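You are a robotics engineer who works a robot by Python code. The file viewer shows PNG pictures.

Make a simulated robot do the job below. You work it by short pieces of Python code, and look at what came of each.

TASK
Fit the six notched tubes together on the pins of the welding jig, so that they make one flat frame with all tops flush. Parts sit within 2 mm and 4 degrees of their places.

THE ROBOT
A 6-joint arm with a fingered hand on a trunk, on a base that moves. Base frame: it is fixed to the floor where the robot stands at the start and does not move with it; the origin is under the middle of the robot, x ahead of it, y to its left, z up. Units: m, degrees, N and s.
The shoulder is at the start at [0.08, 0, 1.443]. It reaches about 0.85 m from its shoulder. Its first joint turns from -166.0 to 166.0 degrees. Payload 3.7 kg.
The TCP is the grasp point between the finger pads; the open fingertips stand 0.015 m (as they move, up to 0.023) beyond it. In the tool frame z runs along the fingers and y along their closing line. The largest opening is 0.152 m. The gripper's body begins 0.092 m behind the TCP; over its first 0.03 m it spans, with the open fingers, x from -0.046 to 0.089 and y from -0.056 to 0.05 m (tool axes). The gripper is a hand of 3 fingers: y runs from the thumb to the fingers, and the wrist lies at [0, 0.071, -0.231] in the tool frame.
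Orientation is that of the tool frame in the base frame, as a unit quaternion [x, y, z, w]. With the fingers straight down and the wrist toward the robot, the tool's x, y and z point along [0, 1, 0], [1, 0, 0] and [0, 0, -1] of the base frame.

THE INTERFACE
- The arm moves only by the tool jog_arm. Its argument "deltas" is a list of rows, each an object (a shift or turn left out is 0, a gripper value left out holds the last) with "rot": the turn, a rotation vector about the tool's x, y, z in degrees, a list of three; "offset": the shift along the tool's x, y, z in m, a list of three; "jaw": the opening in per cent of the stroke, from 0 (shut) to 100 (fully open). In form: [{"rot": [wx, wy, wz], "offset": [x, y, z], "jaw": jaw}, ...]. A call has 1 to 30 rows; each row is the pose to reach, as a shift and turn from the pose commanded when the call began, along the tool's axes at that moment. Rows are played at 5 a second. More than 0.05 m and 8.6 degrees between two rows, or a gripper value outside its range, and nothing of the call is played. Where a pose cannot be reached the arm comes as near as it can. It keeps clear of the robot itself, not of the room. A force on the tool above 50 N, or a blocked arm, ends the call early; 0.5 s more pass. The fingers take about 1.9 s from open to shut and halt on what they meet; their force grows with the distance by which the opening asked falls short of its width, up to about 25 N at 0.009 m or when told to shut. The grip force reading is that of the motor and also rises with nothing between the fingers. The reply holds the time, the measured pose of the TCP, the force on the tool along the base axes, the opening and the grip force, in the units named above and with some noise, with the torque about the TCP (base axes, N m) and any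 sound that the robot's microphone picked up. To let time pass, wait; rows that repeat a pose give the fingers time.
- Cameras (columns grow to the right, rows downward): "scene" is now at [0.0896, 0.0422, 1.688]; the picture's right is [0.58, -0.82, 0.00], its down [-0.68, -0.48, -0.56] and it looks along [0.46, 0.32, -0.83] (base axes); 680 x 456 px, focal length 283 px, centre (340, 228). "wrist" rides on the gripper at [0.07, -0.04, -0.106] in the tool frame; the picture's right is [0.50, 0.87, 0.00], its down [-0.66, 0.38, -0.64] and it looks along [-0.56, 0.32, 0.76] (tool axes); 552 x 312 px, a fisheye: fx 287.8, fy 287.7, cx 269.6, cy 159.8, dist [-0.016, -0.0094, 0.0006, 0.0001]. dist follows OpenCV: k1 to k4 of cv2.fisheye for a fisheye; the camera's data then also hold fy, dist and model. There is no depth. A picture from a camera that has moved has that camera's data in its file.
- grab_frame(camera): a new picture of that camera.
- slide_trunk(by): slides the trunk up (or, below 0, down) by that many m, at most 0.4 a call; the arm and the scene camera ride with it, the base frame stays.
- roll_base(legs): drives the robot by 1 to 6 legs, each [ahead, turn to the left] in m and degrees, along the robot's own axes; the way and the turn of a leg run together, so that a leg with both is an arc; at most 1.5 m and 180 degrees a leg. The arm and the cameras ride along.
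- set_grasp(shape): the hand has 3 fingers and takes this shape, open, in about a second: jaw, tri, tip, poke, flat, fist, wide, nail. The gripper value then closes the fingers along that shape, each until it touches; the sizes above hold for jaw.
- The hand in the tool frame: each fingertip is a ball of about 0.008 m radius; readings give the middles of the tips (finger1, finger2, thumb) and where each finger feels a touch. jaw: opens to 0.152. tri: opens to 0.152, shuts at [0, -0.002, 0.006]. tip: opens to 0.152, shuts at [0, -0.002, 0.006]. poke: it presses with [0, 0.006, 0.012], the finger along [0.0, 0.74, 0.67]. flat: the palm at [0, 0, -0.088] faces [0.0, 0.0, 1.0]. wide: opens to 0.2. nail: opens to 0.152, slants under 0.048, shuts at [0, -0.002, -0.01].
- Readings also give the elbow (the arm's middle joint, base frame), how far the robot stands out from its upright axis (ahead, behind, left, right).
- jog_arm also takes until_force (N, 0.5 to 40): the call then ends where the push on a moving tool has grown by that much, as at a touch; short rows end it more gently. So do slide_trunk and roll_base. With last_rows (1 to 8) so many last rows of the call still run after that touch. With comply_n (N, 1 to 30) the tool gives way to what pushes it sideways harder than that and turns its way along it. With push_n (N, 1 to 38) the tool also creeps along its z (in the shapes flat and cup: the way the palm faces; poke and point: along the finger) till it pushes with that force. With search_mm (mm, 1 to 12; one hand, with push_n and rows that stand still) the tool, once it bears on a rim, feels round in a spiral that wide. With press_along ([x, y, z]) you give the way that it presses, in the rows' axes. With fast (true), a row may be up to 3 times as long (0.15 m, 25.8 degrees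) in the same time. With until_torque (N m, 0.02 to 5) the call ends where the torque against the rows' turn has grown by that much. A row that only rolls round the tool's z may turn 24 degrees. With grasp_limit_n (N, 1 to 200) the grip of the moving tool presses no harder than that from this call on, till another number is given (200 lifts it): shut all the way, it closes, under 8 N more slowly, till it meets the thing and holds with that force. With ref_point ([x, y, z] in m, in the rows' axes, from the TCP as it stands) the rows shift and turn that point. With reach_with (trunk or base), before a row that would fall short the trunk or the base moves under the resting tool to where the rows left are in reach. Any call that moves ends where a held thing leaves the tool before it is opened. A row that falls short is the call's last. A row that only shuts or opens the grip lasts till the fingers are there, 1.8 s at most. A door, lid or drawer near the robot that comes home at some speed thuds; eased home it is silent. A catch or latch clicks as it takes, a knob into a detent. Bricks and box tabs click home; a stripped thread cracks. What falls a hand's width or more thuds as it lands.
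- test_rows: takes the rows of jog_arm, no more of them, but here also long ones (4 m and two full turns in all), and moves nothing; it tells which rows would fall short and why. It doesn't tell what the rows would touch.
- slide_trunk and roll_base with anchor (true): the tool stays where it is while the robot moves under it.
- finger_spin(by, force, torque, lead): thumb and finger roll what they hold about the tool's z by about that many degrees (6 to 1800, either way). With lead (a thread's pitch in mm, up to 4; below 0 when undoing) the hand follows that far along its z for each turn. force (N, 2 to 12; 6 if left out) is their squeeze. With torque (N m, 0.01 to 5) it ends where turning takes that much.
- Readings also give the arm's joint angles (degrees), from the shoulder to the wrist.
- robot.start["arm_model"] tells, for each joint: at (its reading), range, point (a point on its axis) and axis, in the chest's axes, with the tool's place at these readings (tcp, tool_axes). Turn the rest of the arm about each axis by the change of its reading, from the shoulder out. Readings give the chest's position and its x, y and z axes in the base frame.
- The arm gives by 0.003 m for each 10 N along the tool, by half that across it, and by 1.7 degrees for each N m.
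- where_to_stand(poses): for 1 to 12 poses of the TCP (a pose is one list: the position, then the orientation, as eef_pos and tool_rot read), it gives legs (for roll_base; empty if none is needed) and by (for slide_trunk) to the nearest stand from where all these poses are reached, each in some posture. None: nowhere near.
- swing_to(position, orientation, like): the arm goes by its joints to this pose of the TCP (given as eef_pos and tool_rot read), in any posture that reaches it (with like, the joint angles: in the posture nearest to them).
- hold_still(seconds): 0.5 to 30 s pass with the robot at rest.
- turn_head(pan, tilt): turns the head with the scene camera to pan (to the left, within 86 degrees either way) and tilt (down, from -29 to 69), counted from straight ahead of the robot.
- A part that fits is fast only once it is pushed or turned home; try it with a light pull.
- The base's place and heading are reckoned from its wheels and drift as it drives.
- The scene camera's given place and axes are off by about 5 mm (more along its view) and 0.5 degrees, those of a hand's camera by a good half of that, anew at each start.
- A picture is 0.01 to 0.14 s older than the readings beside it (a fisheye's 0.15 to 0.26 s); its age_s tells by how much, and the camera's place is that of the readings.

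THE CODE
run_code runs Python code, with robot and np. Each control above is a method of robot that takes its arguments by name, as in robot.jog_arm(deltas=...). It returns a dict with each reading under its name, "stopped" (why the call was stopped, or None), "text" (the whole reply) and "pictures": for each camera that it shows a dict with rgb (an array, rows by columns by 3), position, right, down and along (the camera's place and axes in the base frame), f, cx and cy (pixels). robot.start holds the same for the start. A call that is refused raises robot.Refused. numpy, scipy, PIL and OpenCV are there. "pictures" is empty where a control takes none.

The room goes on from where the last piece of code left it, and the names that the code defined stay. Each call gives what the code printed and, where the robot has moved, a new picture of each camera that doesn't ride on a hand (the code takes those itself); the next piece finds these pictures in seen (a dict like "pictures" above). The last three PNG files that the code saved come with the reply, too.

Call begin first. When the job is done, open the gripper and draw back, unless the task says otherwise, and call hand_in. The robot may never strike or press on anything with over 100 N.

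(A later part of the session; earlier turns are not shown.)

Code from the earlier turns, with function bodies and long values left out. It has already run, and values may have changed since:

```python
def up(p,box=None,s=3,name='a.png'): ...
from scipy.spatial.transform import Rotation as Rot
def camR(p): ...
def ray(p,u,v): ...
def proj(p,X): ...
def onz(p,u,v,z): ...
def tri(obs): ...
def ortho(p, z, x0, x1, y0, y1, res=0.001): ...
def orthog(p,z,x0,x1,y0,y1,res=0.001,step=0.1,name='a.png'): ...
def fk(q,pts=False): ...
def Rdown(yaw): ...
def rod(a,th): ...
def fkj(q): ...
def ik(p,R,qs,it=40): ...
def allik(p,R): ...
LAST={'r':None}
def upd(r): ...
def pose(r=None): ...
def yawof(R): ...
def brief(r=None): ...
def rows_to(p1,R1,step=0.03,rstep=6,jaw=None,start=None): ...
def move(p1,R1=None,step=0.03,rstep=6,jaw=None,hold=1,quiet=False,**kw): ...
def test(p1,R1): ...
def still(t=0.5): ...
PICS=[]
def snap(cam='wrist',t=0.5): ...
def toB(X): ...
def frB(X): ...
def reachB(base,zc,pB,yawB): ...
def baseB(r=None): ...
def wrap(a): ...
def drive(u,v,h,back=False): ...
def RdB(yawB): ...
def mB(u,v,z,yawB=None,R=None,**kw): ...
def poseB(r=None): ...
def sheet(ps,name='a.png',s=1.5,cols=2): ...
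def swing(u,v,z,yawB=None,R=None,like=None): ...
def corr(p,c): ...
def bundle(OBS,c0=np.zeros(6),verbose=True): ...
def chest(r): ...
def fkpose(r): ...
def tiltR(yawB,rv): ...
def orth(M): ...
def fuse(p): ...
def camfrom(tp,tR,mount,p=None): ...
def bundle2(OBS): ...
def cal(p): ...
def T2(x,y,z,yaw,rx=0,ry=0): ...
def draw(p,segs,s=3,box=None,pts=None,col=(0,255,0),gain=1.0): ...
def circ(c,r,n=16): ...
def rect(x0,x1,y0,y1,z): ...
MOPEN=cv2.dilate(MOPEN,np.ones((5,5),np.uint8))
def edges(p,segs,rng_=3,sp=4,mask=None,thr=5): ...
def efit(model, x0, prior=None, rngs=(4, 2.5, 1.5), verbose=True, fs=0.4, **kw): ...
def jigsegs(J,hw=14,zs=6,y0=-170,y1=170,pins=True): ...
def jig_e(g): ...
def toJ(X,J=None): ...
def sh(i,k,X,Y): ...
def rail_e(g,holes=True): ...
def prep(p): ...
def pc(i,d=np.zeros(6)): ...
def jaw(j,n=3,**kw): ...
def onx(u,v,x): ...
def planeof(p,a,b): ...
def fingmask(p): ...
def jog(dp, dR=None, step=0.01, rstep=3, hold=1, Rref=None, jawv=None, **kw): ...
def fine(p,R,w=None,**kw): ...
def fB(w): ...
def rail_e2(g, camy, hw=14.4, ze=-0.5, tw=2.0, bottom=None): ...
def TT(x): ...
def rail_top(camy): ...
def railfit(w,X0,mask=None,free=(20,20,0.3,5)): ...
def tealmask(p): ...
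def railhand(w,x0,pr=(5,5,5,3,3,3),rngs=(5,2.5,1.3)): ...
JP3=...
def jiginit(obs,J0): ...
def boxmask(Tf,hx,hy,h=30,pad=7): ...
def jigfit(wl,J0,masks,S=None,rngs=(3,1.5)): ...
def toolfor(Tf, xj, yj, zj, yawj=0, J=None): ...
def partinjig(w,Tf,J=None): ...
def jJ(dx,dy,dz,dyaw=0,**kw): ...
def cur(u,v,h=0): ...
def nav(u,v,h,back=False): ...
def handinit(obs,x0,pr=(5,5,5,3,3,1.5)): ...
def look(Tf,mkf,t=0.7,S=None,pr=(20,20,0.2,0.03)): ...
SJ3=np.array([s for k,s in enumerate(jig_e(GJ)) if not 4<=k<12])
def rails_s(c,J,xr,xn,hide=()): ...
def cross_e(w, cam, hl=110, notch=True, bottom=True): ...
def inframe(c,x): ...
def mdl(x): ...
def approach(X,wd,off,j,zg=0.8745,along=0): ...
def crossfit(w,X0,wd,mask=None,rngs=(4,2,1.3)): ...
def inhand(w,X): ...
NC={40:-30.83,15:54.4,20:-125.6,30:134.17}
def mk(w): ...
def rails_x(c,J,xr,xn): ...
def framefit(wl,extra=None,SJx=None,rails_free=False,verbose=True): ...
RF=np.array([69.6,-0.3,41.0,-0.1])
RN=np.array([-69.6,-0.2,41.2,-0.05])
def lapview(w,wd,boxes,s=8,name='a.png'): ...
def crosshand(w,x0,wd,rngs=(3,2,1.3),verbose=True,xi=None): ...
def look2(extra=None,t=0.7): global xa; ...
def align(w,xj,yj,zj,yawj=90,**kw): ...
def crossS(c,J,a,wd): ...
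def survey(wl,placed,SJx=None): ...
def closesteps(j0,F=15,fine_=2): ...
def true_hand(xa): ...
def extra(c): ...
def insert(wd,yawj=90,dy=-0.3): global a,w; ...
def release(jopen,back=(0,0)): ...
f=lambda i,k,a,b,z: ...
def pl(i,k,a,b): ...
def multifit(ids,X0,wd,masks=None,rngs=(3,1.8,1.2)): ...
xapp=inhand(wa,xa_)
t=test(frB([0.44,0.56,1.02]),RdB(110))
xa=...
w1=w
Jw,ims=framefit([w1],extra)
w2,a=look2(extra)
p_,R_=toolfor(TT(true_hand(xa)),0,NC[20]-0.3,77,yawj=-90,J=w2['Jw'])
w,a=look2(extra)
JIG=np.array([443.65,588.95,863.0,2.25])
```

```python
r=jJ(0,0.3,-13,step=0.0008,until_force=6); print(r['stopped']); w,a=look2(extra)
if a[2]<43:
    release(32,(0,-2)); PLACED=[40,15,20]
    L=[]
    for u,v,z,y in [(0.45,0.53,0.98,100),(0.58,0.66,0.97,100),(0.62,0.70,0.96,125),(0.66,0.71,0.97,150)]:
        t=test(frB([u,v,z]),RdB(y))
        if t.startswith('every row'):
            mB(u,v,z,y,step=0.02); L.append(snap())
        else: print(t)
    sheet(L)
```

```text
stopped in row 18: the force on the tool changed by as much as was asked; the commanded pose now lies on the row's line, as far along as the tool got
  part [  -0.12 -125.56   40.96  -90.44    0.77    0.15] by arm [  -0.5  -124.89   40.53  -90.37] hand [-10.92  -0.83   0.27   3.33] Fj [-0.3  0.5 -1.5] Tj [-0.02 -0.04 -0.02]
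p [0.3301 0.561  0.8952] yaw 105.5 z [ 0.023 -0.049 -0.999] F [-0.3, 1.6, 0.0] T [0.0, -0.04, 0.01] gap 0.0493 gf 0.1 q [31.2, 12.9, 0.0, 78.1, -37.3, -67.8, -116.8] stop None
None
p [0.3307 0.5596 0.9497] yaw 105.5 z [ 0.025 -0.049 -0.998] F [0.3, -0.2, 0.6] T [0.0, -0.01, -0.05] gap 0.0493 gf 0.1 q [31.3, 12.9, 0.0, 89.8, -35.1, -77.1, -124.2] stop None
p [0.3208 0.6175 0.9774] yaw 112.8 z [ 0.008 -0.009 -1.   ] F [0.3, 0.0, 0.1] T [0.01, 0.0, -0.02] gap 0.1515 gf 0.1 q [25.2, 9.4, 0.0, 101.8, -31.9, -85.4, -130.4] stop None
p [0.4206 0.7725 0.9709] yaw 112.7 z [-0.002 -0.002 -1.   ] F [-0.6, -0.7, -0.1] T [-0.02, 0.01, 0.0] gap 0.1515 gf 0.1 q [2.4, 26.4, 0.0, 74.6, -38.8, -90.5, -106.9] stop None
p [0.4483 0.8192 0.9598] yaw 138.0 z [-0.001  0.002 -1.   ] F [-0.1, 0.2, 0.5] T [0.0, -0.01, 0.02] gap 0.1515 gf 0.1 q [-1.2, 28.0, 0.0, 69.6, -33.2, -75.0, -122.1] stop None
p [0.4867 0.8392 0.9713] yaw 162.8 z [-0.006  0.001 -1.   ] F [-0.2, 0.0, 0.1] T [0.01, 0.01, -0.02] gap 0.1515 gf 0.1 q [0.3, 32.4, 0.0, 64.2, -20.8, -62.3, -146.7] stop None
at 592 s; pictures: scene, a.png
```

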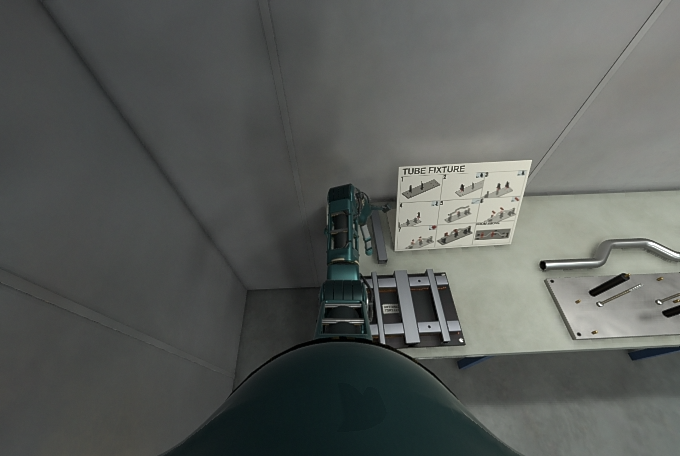

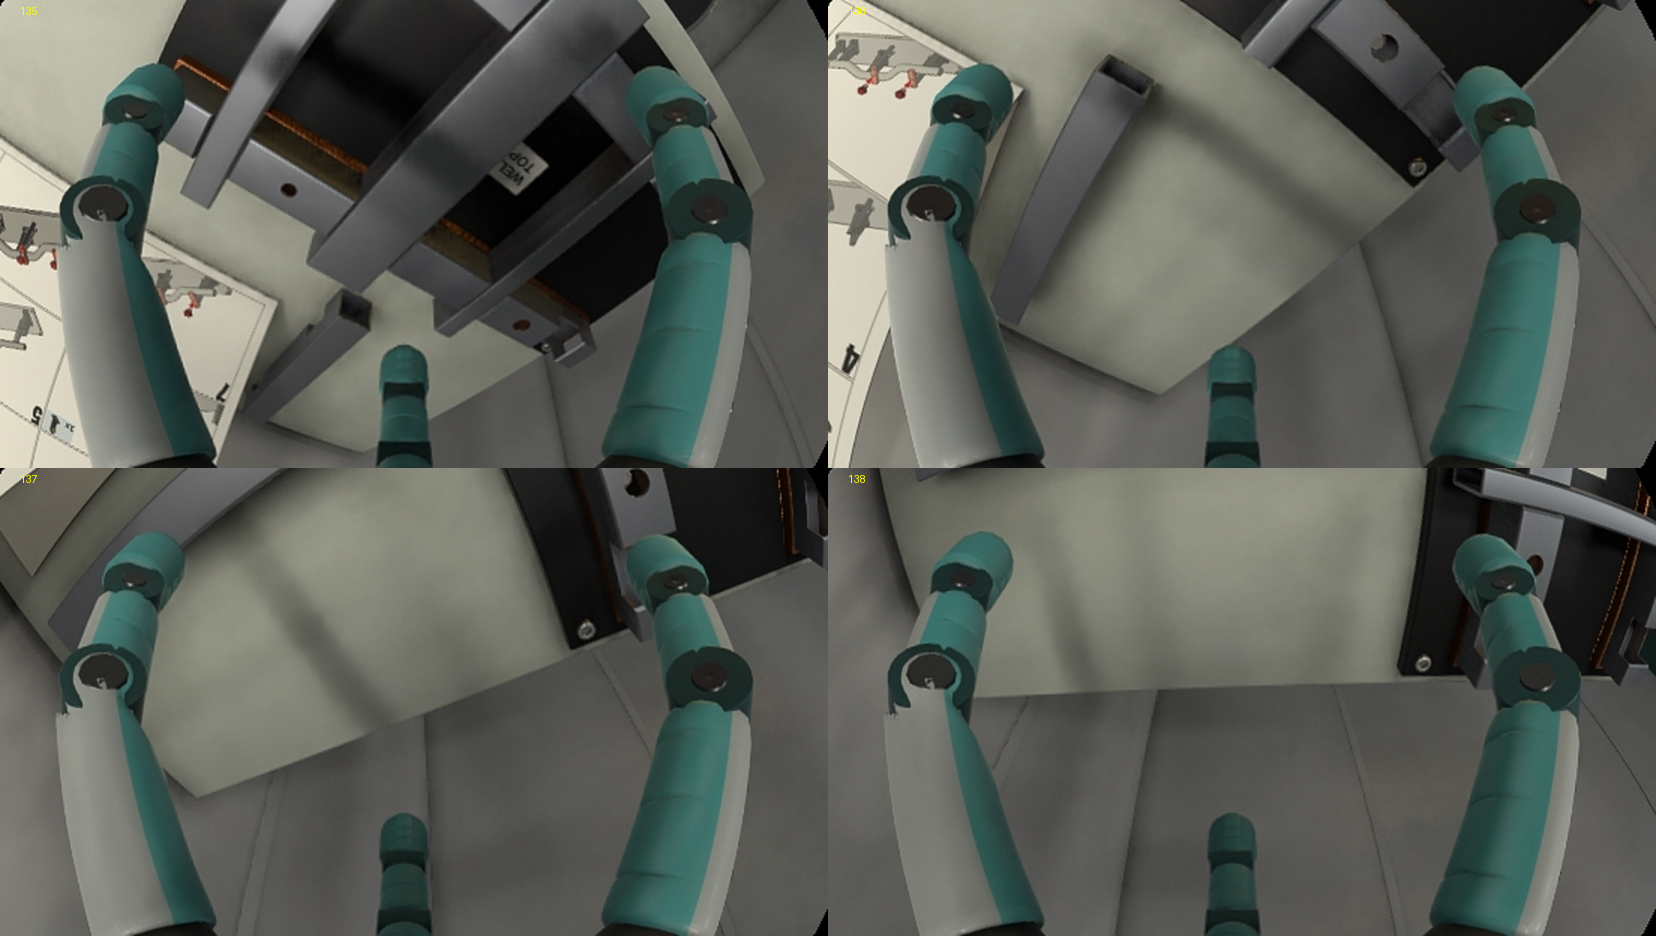

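```python
i0,i1,i2,i3=[w['id'] for w in L]
e1=(f(i1,1,1100,70,.8825)+f(i1,1,1143,94,.8825))/2; e2=(f(i1,1,993,306,.8825)+f(i1,1,1020,322,.8825))/2; print(e1,e2,np.linalg.norm(e1-e2))
d=(e2-e1)/np.linalg.norm(e2-e1); XD=np.r_[(e1+d*110)[:2],882.5,np.degrees(np.arctan2(-d[0],d[1]))]; print(XD)
XD,ims=multifit([i0,i1,i2],XD,30); print(XD)
SC,e=tri([sh(i1,1,1024,90),sh(i0,0,278,301)]); print('sign corner',toB(SC)*1000,e)
ss=snap('scene')
print('sign top left',toB(tri([(ss,398.5,166.5),(PICS[30],378/2.4,362/2.4)])[0]), toB(onz(ss,398.5,166.5,1.108)),toB(onz(ss,394.5,250,0.865)))
d=np.cross(pl(i1,1,(1024,90),(965,235)),pl(i0,0,(278,301),(217,460))); SD=d/np.linalg.norm(d)*np.sign(d[2]); print(toB(SD))
print('sign base plate corner',f(i2,2,35,575,.853),'table left edge',f(i3,3,1000,696,.852),f(i3,3,1380,682,.852))
sheet(ims,s=1)
```

```text
[602.3  610.55 882.5 ] [813.75 627.25 882.5 ] 212.10844514068745
[711.95852861 619.21066412 882.5        -85.48423992]
n 183 mad 0.08 x [711.45 616.74 -85.99  29.9   -0.    -0.01  -0.03  -0.     0.     0.     0.01  -0.28  -0.01  -0.  ] sd [0.5  0.22 0.06 0.1  0.15 0.15 0.16 0.03 0.03 0.02 0.15 0.24 0.15 0.03]
[711.4510844  616.74237983 882.5        -85.99379103]
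sign corner [652.37226013 564.42752402 854.34746034] [array([-0.3,  0.1]), array([ 0.2, -0.1])]
sign top left [0.82315857 0.56269468 1.1041945 ] [0.81248084 0.56488444 1.108     ] [0.65310365 0.55759608 0.865     ]
[0.82833802 0.14138802 0.54209368]
sign base plate corner [838.3 575.9 853. ] table left edge [829.3 806.5 852. ] [559.8 796.2 852. ]
at 593 s; pictures: scene, a.png
```

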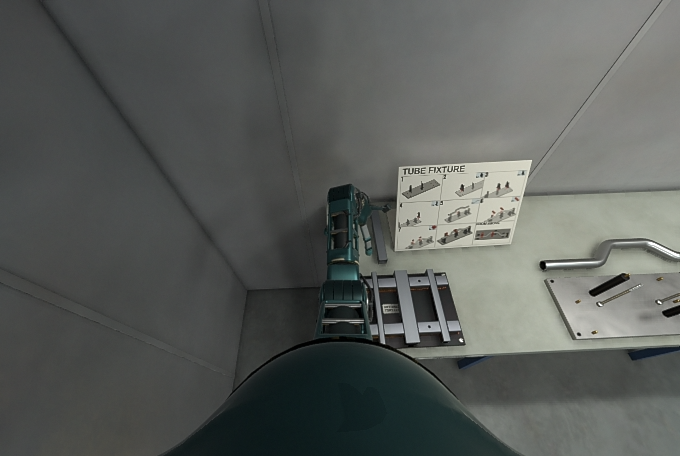

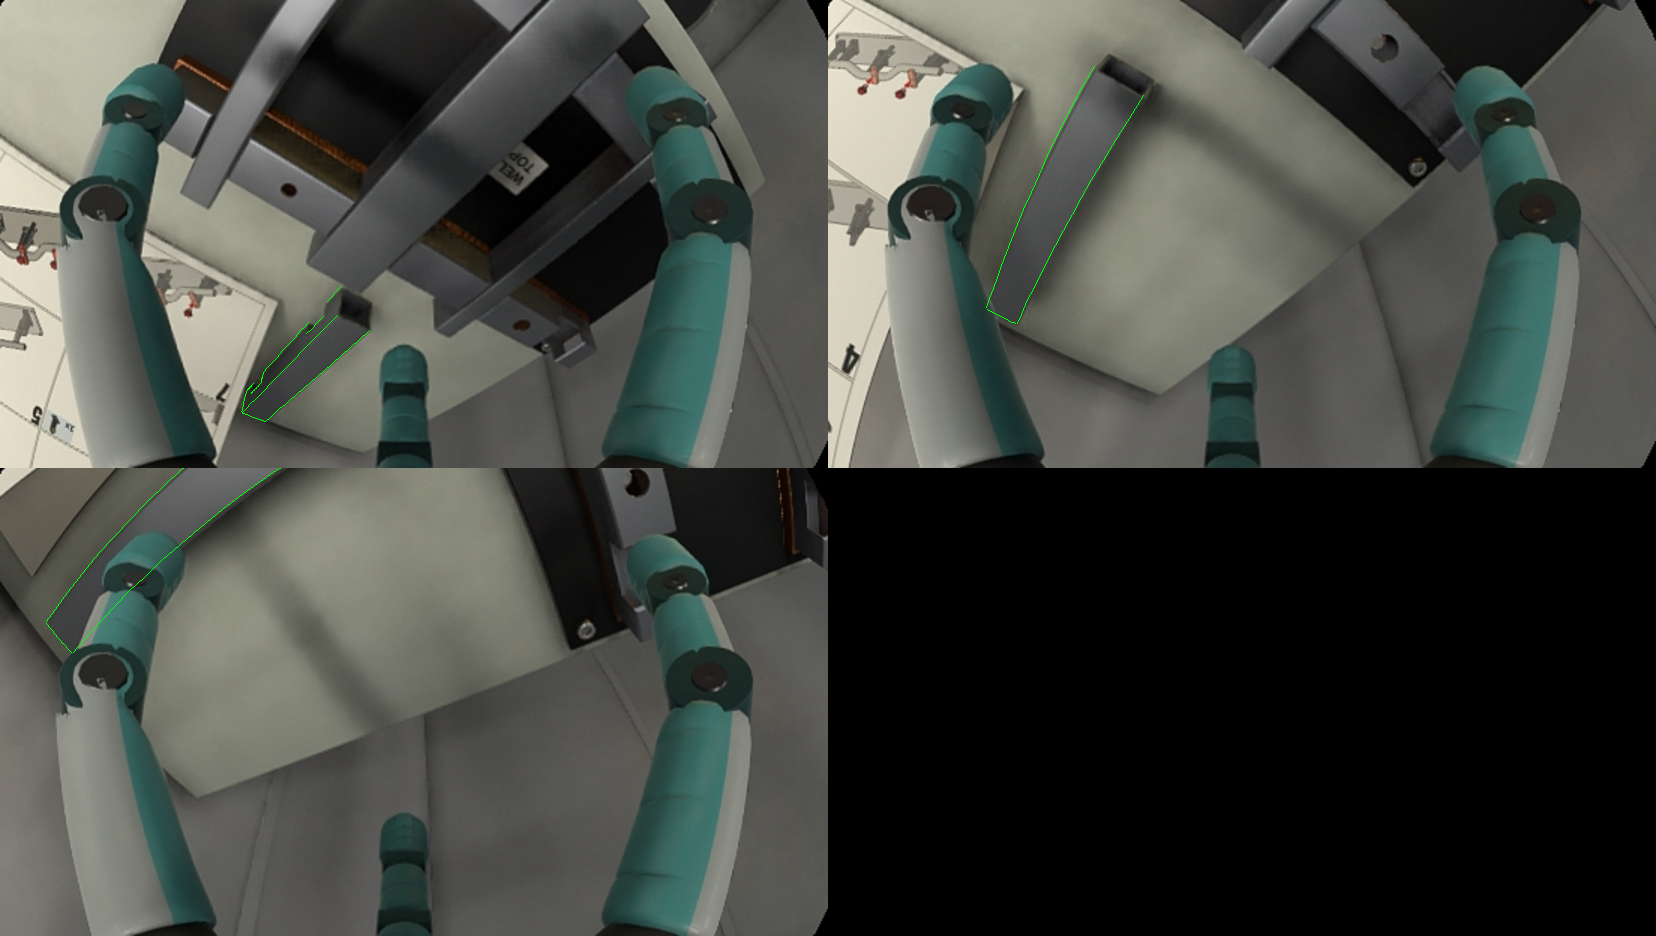

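```python
mB(0.60,0.66,0.97,100,jaw=42,step=0.02)
r=upd(robot.slide_trunk(by=-0.09,anchor=True)); brief(r); print(r['chest position'])
G=T2(*XD)([-9.5,-72,0]); Rg=RdB(180+XD[3]); print(toB(G),test(np.r_[G[:2],0.88],Rg))
move(np.r_[G[:2],0.95]+frB([-0.005,0.01,0]),Rg,step=0.01,rstep=2,until_force=5)
w=snap(); fine(np.r_[G[:2],0.908],Rg,w,step=0.005,until_force=4); w=snap(); x,im=crossfit(w,XD,30); print(fB(w)); im.save('a.png')
s=snap('scene'); up(s,(320,170,460,310),s=6,name='b.png')
```

```text
p [0.4387 0.7761 0.9692] yaw 112.7 z [ 0.007  0.006 -1.   ] F [-0.1, -0.8, -0.2] T [-0.03, 0.02, -0.04] gap 0.065 gf 0.2 q [2.4, 29.6, 0.0, 68.6, -38.6, -87.8, -104.7] stop None
p [0.4387 0.7765 0.9702] yaw 113.0 z [ 0.005  0.003 -1.   ] F [0.0, 0.1, -0.8] T [-0.02, 0.03, -0.01] gap 0.065 gf 0.1 q [2.4, 32.5, 0.0, 83.3, -39.6, -101.6, -116.0] stop None
[-0.1247, 0.7432, 1.3876]
[0.6389633  0.62118892 0.8825    ] every row is in reach
fingertips at the last pose, as now bent (base frame): [[0.445, 0.756, 0.873], [0.513, 0.776, 0.872], [0.496, 0.708, 0.873]]
p [0.4782 0.7553 0.9494] yaw 106.6 z [-0.004  0.001 -1.   ] F [0.1, 0.7, 0.4] T [-0.02, 0.03, -0.02] gap 0.065 gf 0.0 q [5.3, 40.2, 0.0, 64.1, -39.5, -95.2, -106.5] stop None
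n 140 mad 0.23 x [713.04 617.31 -86.16  30.28] sd [0.47 0.06 0.04 0.11]
[639.73 621.31 906.82  94.14  -0.21   0.05]
at 603 s; pictures: scene, a.png, b.png
```

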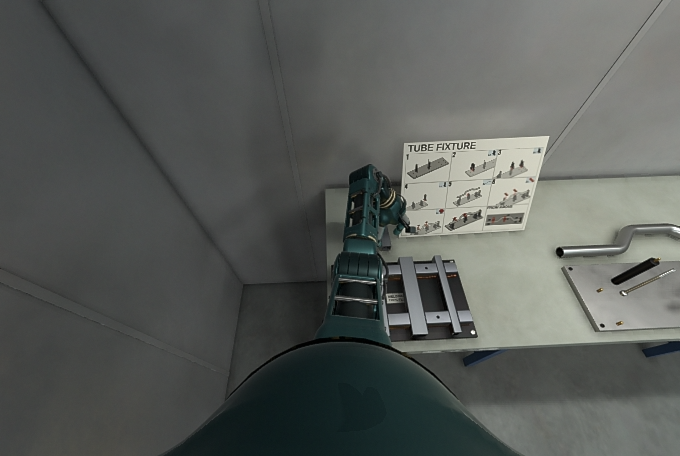

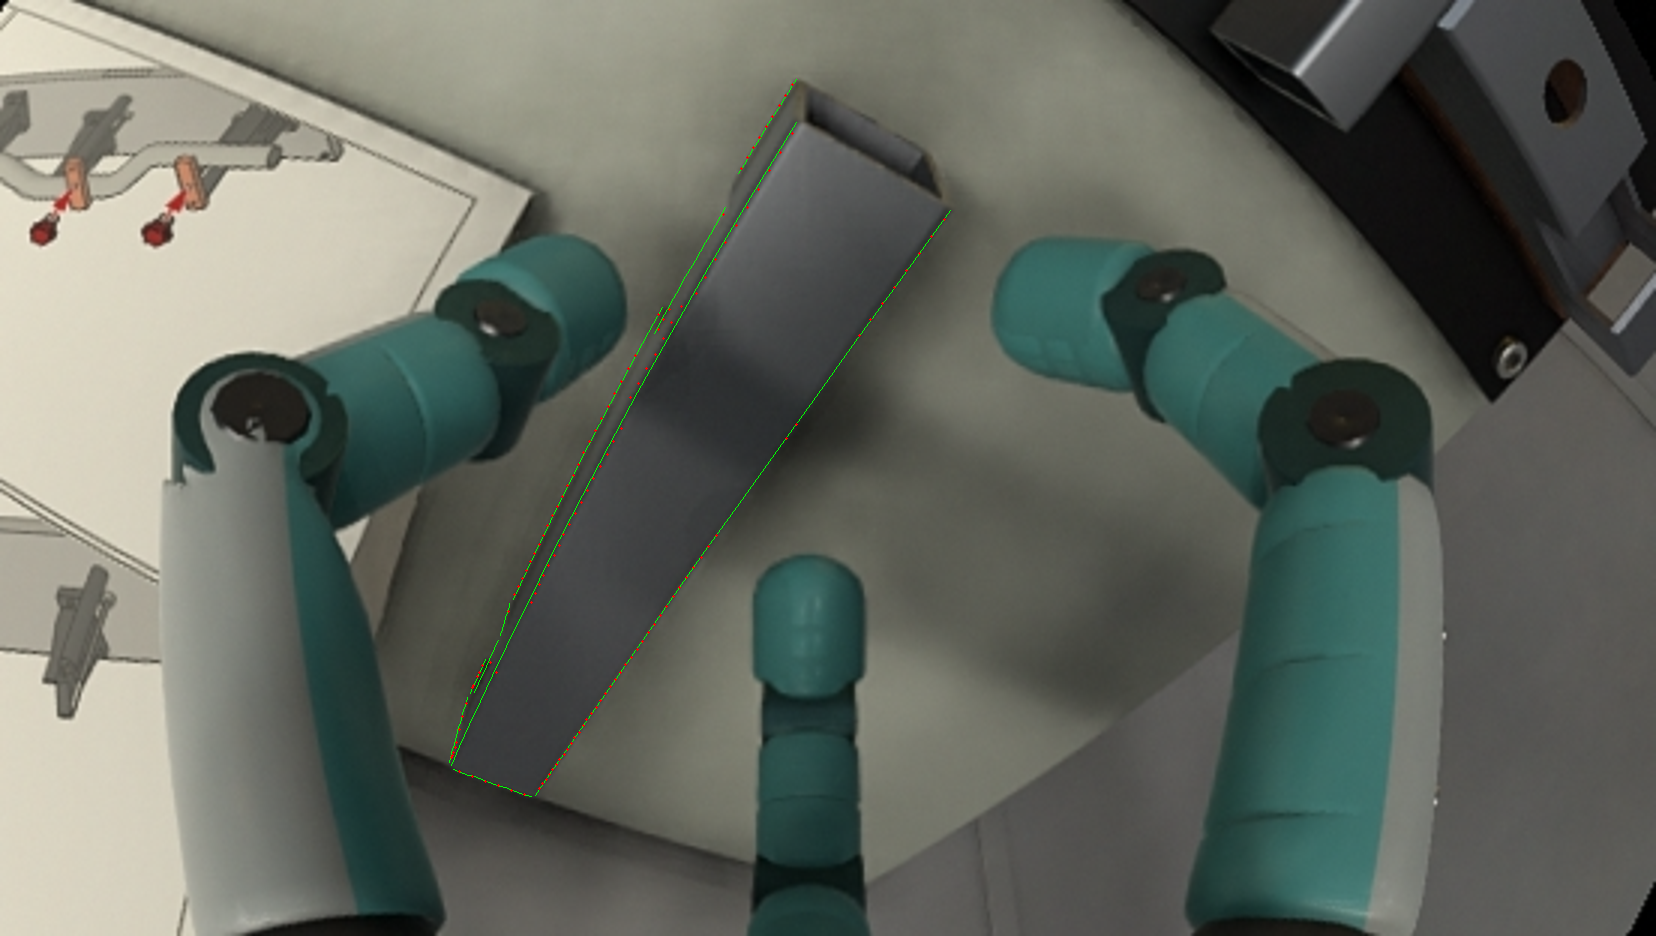

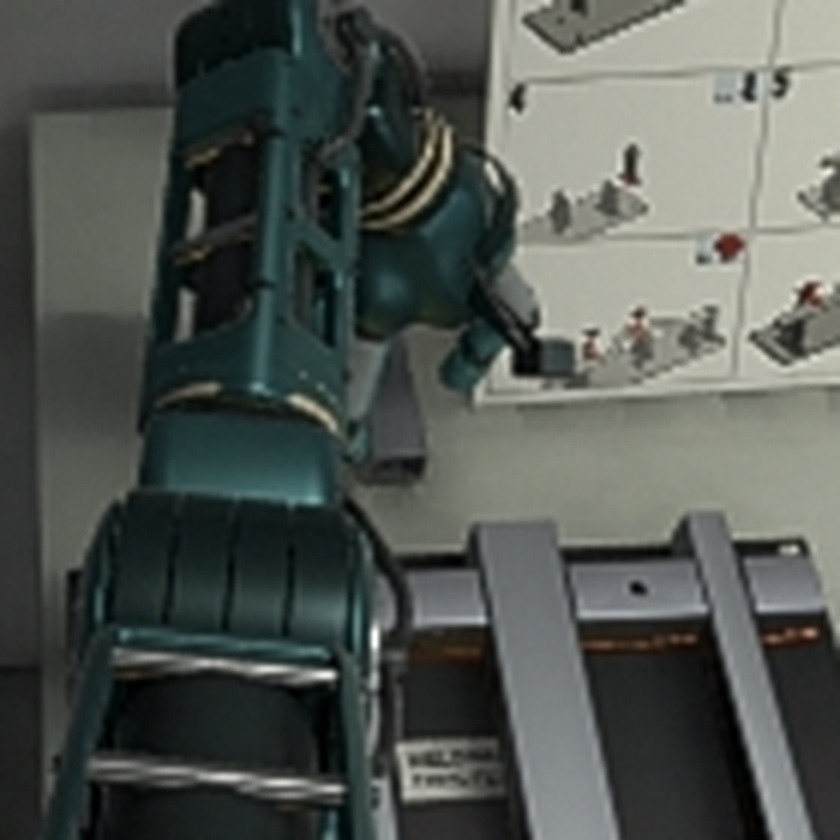

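```python
r=fine(np.r_[G[:2],0.8805],Rg,w,step=0.004,until_force=4); brief(r)
if not r['stopped']:
    jg=closesteps(29,F=14)
    r=jog(frB([-0.003,0.018,0.0005]),Rot.from_euler('z',5,degrees=True).as_matrix(),step=0.002,rstep=0.6,until_force=12); brief(r)
    w=snap(); up(w,s=3); print(w['r']['fingertips'])
```

```text
p [0.4848 0.747  0.8802] yaw 107.0 z [ 0.006  0.003 -1.   ] F [0.3, 0.8, 0.9] T [0.02, 0.0, -0.01] gap 0.065 gf 0.1 q [6.3, 41.3, 0.0, 47.0, -39.6, -81.5, -97.1] stop None
29 0.0451 0.0 [[0.027, 0.014, 0.0077], [-0.0273, 0.0152, 0.0061], [0.0, -0.0315, 0.0057]]
27 0.0413 2.0 [[0.0223, 0.0133, 0.0061], [-0.0234, 0.0121, 0.0062], [0.0, -0.0315, 0.0057]]
25 0.0411 7.1 [[0.0213, 0.0127, 0.0053], [-0.0206, 0.0116, 0.0046], [-0.0003, -0.0303, 0.0061]]
23 0.0388 10.9 [[0.0181, 0.0111, 0.0051], [-0.0198, 0.0111, 0.0036], [-0.0003, -0.0303, 0.0061]]
21 0.0401 22.2 [[0.0163, 0.0106, 0.0044], [-0.0175, 0.0102, 0.0028], [-0.0003, -0.0303, 0.0061]]
[[0.0175, 0.0042, 0.006], [-0.0186, 0.0049, 0.0048], [0.0004, -0.0249, 0.0061]]
p [0.4779 0.7637 0.879 ] yaw 111.6 z [ 0.004  0.001 -1.   ] F [-0.3, 0.3, -0.2] T [-0.01, 0.01, -0.11] gap 0.0401 gf 22.9 q [4.4, 38.6, 0.0, 52.1, -39.2, -81.8, -100.7] stop None
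[[0.0163, 0.0106, 0.0044], [-0.0158, 0.0094, 0.0032], [-0.0006, -0.0297, 0.005]]
at 616 s; pictures: scene, a.png
```

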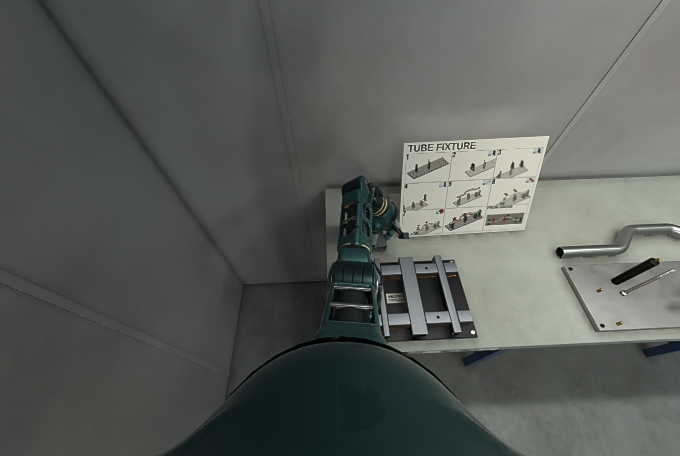

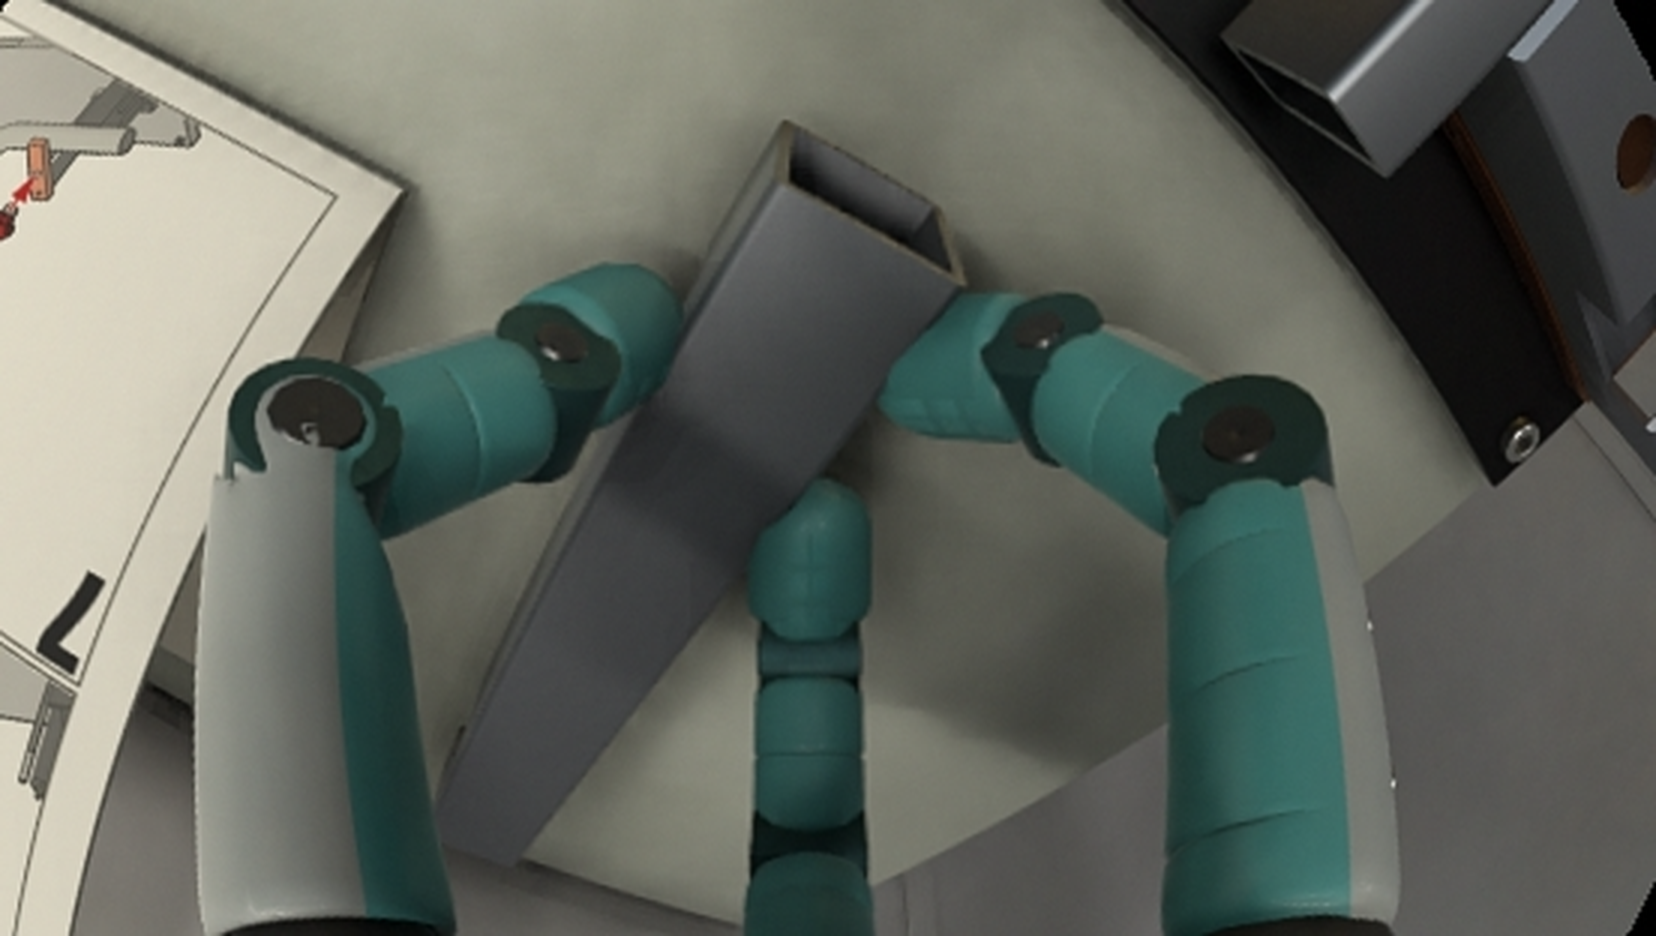

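```python
r=jog(frB([-0.008,0.037,0]),Rot.from_euler('z',8,degrees=True).as_matrix(),step=0.002,rstep=0.6,until_force=12); brief(r)
jaw(jg,3,grasp_limit_n=4); r=jaw(42,3); brief(r)
w0=snap(); tp,tR=fuse(w0)
jog([0,0,0.045],step=0.008); jaw(100,3,grasp_limit_n=200)
c=toB(tp+tR@np.array([-0.072,-0.0105,0]))*1000; XD=np.r_[c[:2],882.5,wrap(fB(w0)[3]-180)]; print(XD)
w1=snap(); XD,im=crossfit(w1,XD,30,mask=MOPEN,rngs=(8,4,2,1.3)); im.save('a.png')
```

```text
p [0.462  0.7995 0.8801] yaw 119.5 z [ 0.005 -0.005 -1.   ] F [-0.7, -0.2, -0.1] T [0.02, 0.0, -0.07] gap 0.0408 gf 24.6 q [0.3, 34.0, 0.0, 60.7, -38.5, -82.4, -106.5] stop None
p [0.4608 0.7984 0.8805] yaw 119.8 z [ 0.003 -0.003 -1.   ] F [0.1, -0.4, -0.7] T [-0.01, 0.04, 0.0] gap 0.0632 gf 0.1 q [0.3, 34.0, 0.0, 60.8, -38.4, -82.4, -106.6] stop None
[699.42916648 687.61518296 882.5        -73.08      ]
n 153 mad 0.20 x [701.49 687.59 -73.62  30.76] sd [0.4  0.13 0.04 0.1 ]
at 629 s; pictures: scene, a.png
```

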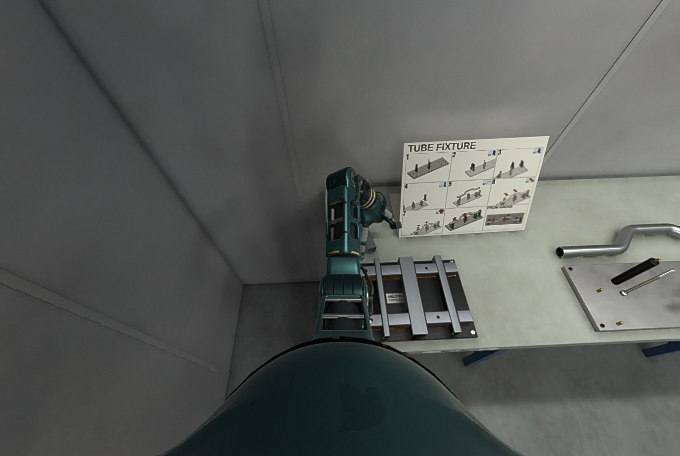

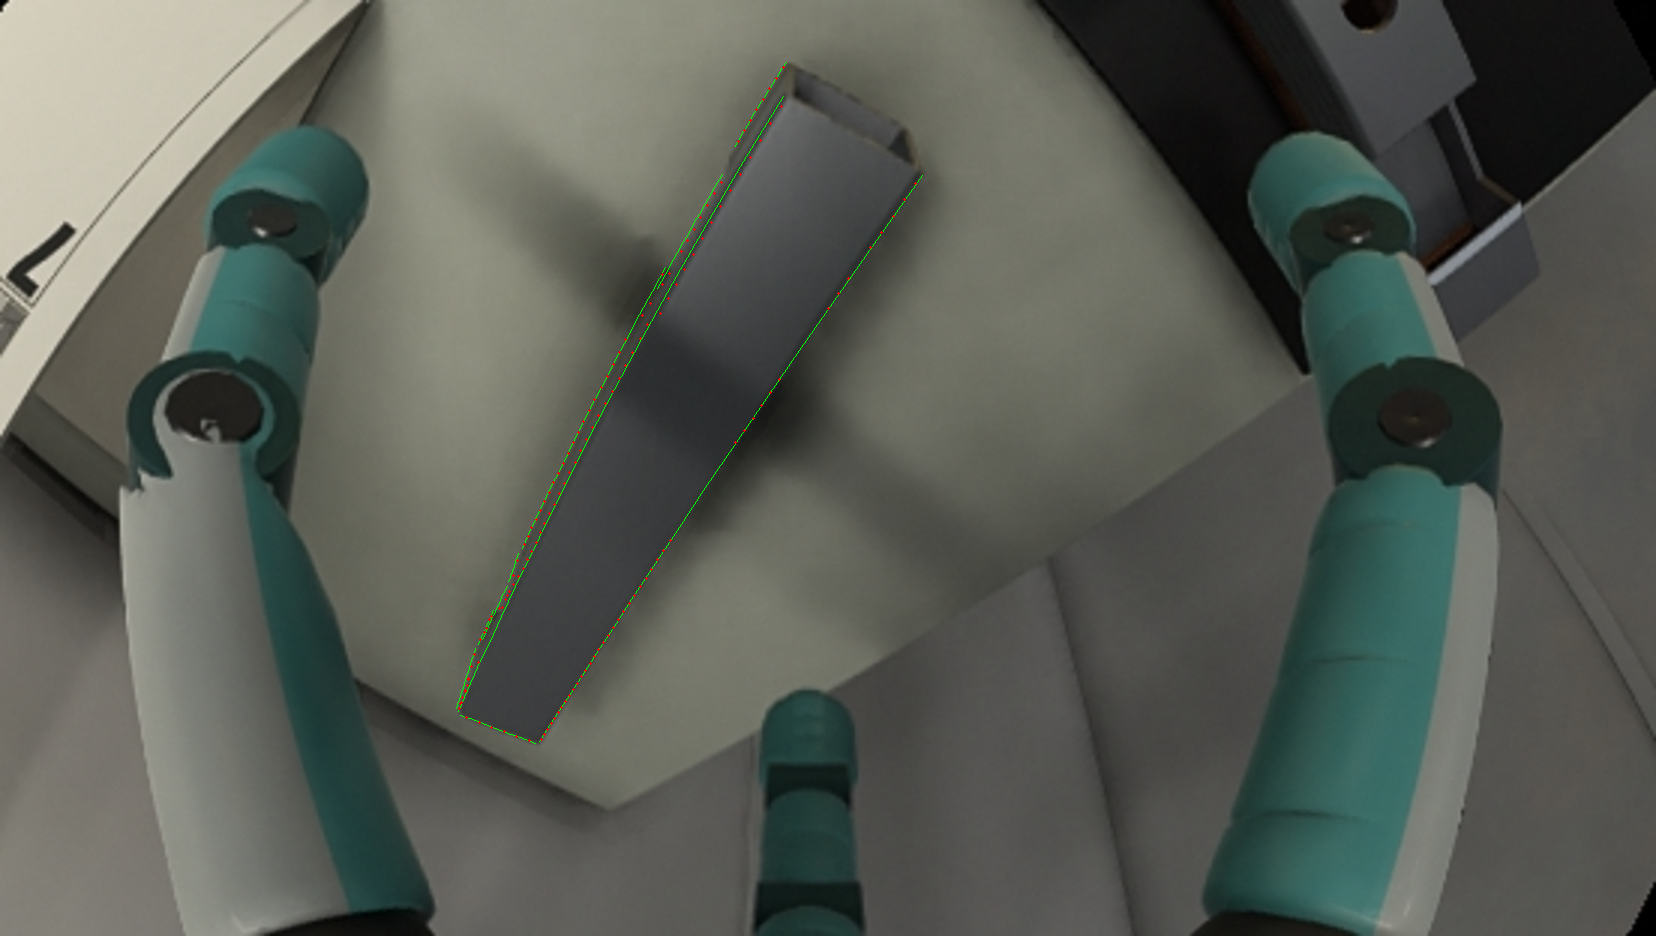

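```python
c=cal(w1); Rb=Rot.from_euler('z',XD[3],degrees=True).as_matrix()
ys=[((toB(onz(c,(u+.5)/3-.5,(v+.5)/3-.5,z))*1000-XD[:3])@Rb) for u,v,z in [(795,103,.8825),(915,175,.8825),(850,133,.8825),(795,63,.8525),(900,127,.8525)]]; print(np.round(ys,1))
dy=np.mean([y[1] for y in ys])+110; print(dy)
XDt=XD.copy(); XDt[:2]+=(Rb@[0,dy,0])[:2]
jaw(42,3)
r=upd(robot.slide_trunk(by=-0.055,anchor=True)); brief(r); print(r['chest position'])
G=T2(*XDt)([-9.5,0,0]); t=test(np.r_[G[:2],0.874],RdB(180+XD[3])); print(t)
if t.startswith('every row'): xa_,wa=approach(XDt,30,-9,42)
```

```text
[[  12.3 -108.9    0. ]
 [ -13.2 -108.3    0. ]
 [   1.1 -109.     0. ]
 [  13.3 -109.4  -30. ]
 [ -13.  -108.7  -30. ]]
1.1644631831907901
p [0.46   0.7981 0.927 ] yaw 119.8 z [ 0.003 -0.003 -1.   ] F [1.2, -0.8, -0.5] T [-0.01, 0.0, -0.03] gap 0.0627 gf 0.1 q [0.4, 36.4, 0.0, 78.7, -38.5, -98.3, -119.2] stop None
[-0.1249, 0.7436, 1.3318]
every row is in reach
fingertips at the last pose, as now bent (base frame): [[0.489, 0.836, 0.868], [0.55, 0.87, 0.868], [0.549, 0.801, 0.868]]
n 156 mad 0.24 x [701.99 687.35 -73.6   30.32] sd [0.24 0.08 0.05 0.08]
[701.5  696.73 901.06 106.37   0.11  -0.02] [700.06551458 696.55785684 882.5       ] 0.0627
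p [0.5271 0.8347 0.8752] yaw 119.3 z [ 0.002  0.001 -1.   ] F [-0.5, -0.4, -0.1] T [0.02, 0.03, 0.01] gap 0.0627 gf 0.0 q [-1.7, 54.4, 0.0, 30.6, -39.7, -76.5, -98.4] stop None
[699.17 696.59 875.16 106.39   0.09  -0.04]
n 163 mad 0.28 x [701.41 687.57 -73.53  29.95] sd [0.24 0.08 0.03 0.08]
at 639 s; pictures: scene, a.png
```

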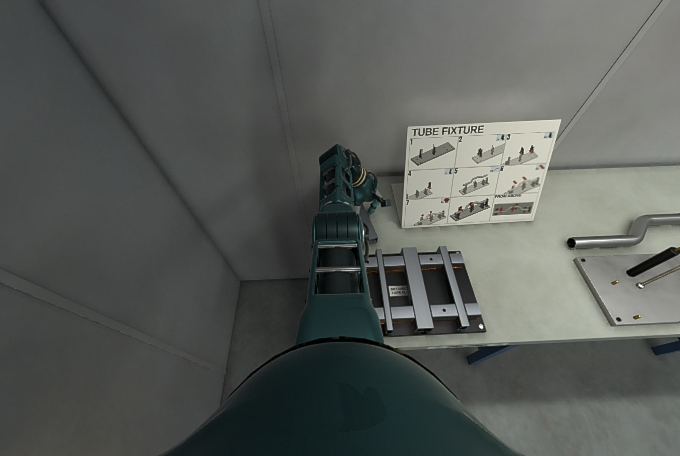

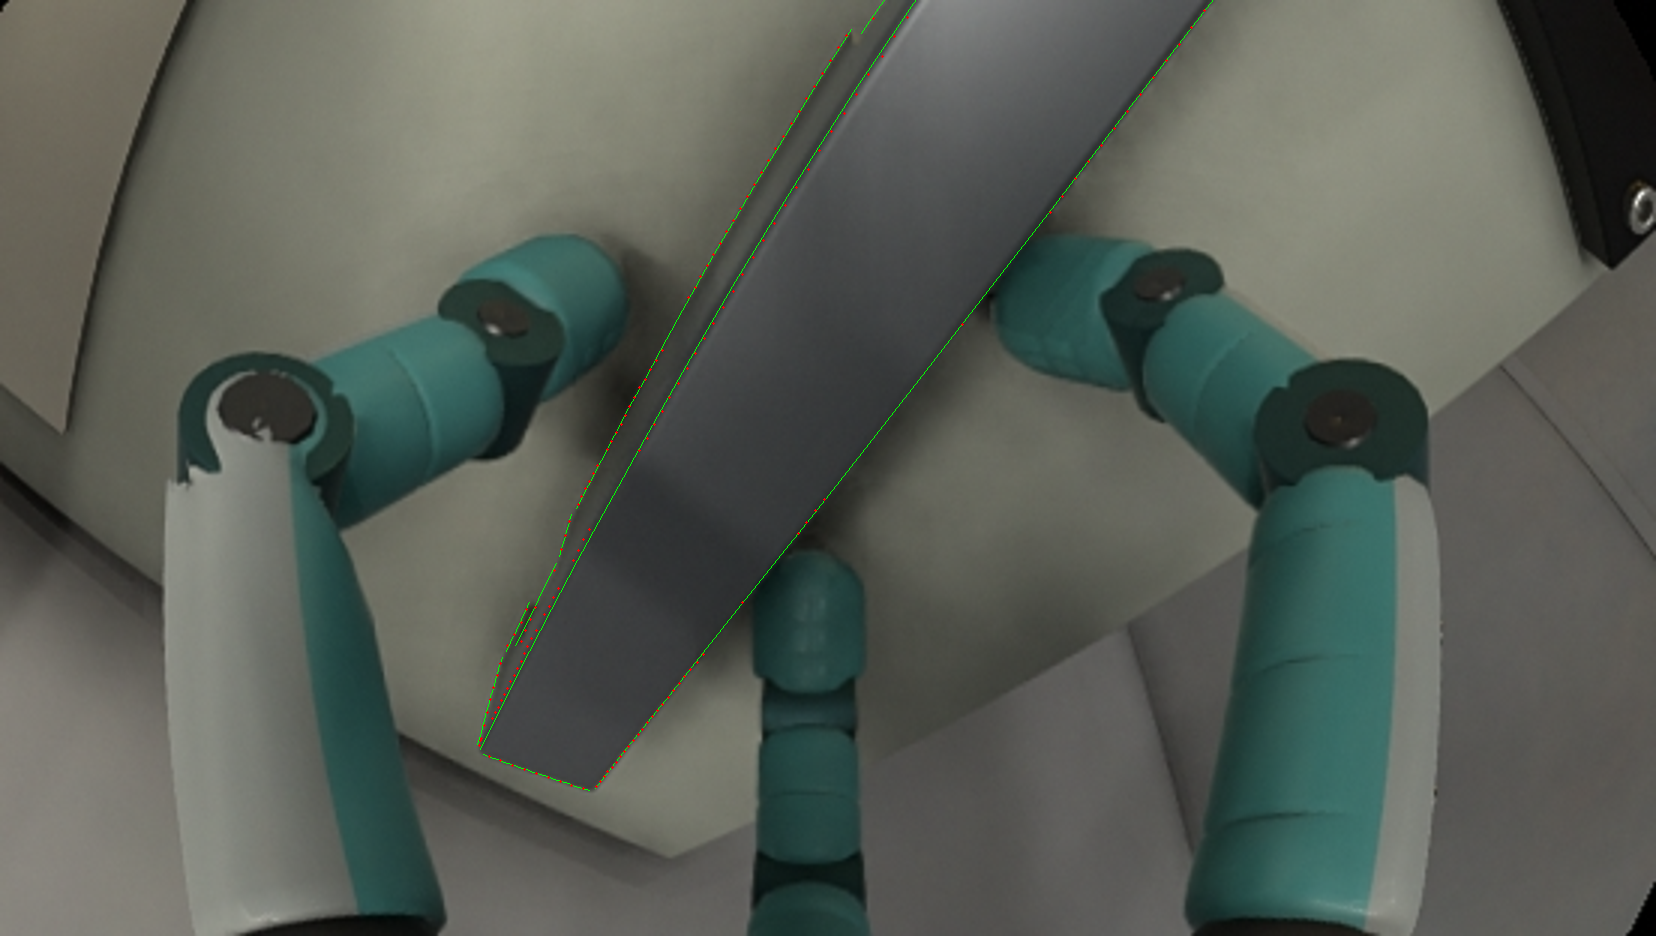

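```python
WD=30; xapp=inhand(wa,xa_); xt=inhand(wa,XDt); print('true',xt.round(2),'apparent',xapp.round(2)); DX=xt[0]-xapp[0]
x0_,im0=crosshand(wa,xapp,30); DP=xapp[4]-x0_[4]; print(DX,DP)
jg=closesteps(29,F=10)
wb=snap(); x1_,im1=crosshand(wb,xapp,30,xi=np.r_[xapp[0],-10.5,xapp[2:]],rngs=(4,2.5,1.3))
r=jog([0,0,0.03],step=0.004); w=snap(t=1); print(w['r']['mean force'],w['r']['wrist_torque'],w['r']['fingertips'],w['r']['grasp_force'])
xa,im=crosshand(w,xapp,30,xi=x1_); sheet([i.crop((400,0,1300,900)) for i in (im0,im)],s=1)
```

```text
true [-0.86 -9.29 -7.33 -0.01 -0.07  0.06] apparent [ 0.38 -9.3  -7.33  0.08 -0.07  0.06]
n 166 mad 0.09 x [-9.09  0.1  -0.06 29.69 -0.55] sd [0.03 0.03 0.04 0.06 0.12]
-1.2441886096797967 -0.00820371009218325
29 0.0447 1.2 [[0.0245, 0.0139, 0.0059], [-0.0229, 0.015, 0.0046], [0.0, -0.0301, 0.0056]]
27 0.043 5.1 [[0.0236, 0.0132, 0.0051], [-0.0232, 0.0128, 0.0052], [0.0, -0.0301, 0.0056]]
25 0.0409 8.7 [[0.0205, 0.012, 0.0053], [-0.0212, 0.0123, 0.0048], [0.0, -0.0301, 0.0056]]
23 0.0396 14.5 [[0.0178, 0.0104, 0.0033], [-0.018, 0.0098, 0.0043], [0.0006, -0.0308, 0.006]]
[[0.0178, 0.0035, 0.0049], [-0.0184, 0.0051, 0.006], [-0.0012, -0.0259, 0.0061]]
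n 179 mad 0.12 x [-11.47  -0.11   0.2   30.83   2.36] sd [0.05 0.04 0.04 0.09 0.15]
[0.0, 0.17, -3.08] [0.02, 0.05, 0.03] [[0.0178, 0.0104, 0.0033], [-0.018, 0.0098, 0.0043], [-0.0005, -0.031, 0.0069]] 12.2
n 175 mad 0.09 x [-11.25  -0.11   0.33  29.67   2.23] sd [0.03 0.03 0.05 0.06 0.11]
at 649 s; pictures: scene, a.png
```

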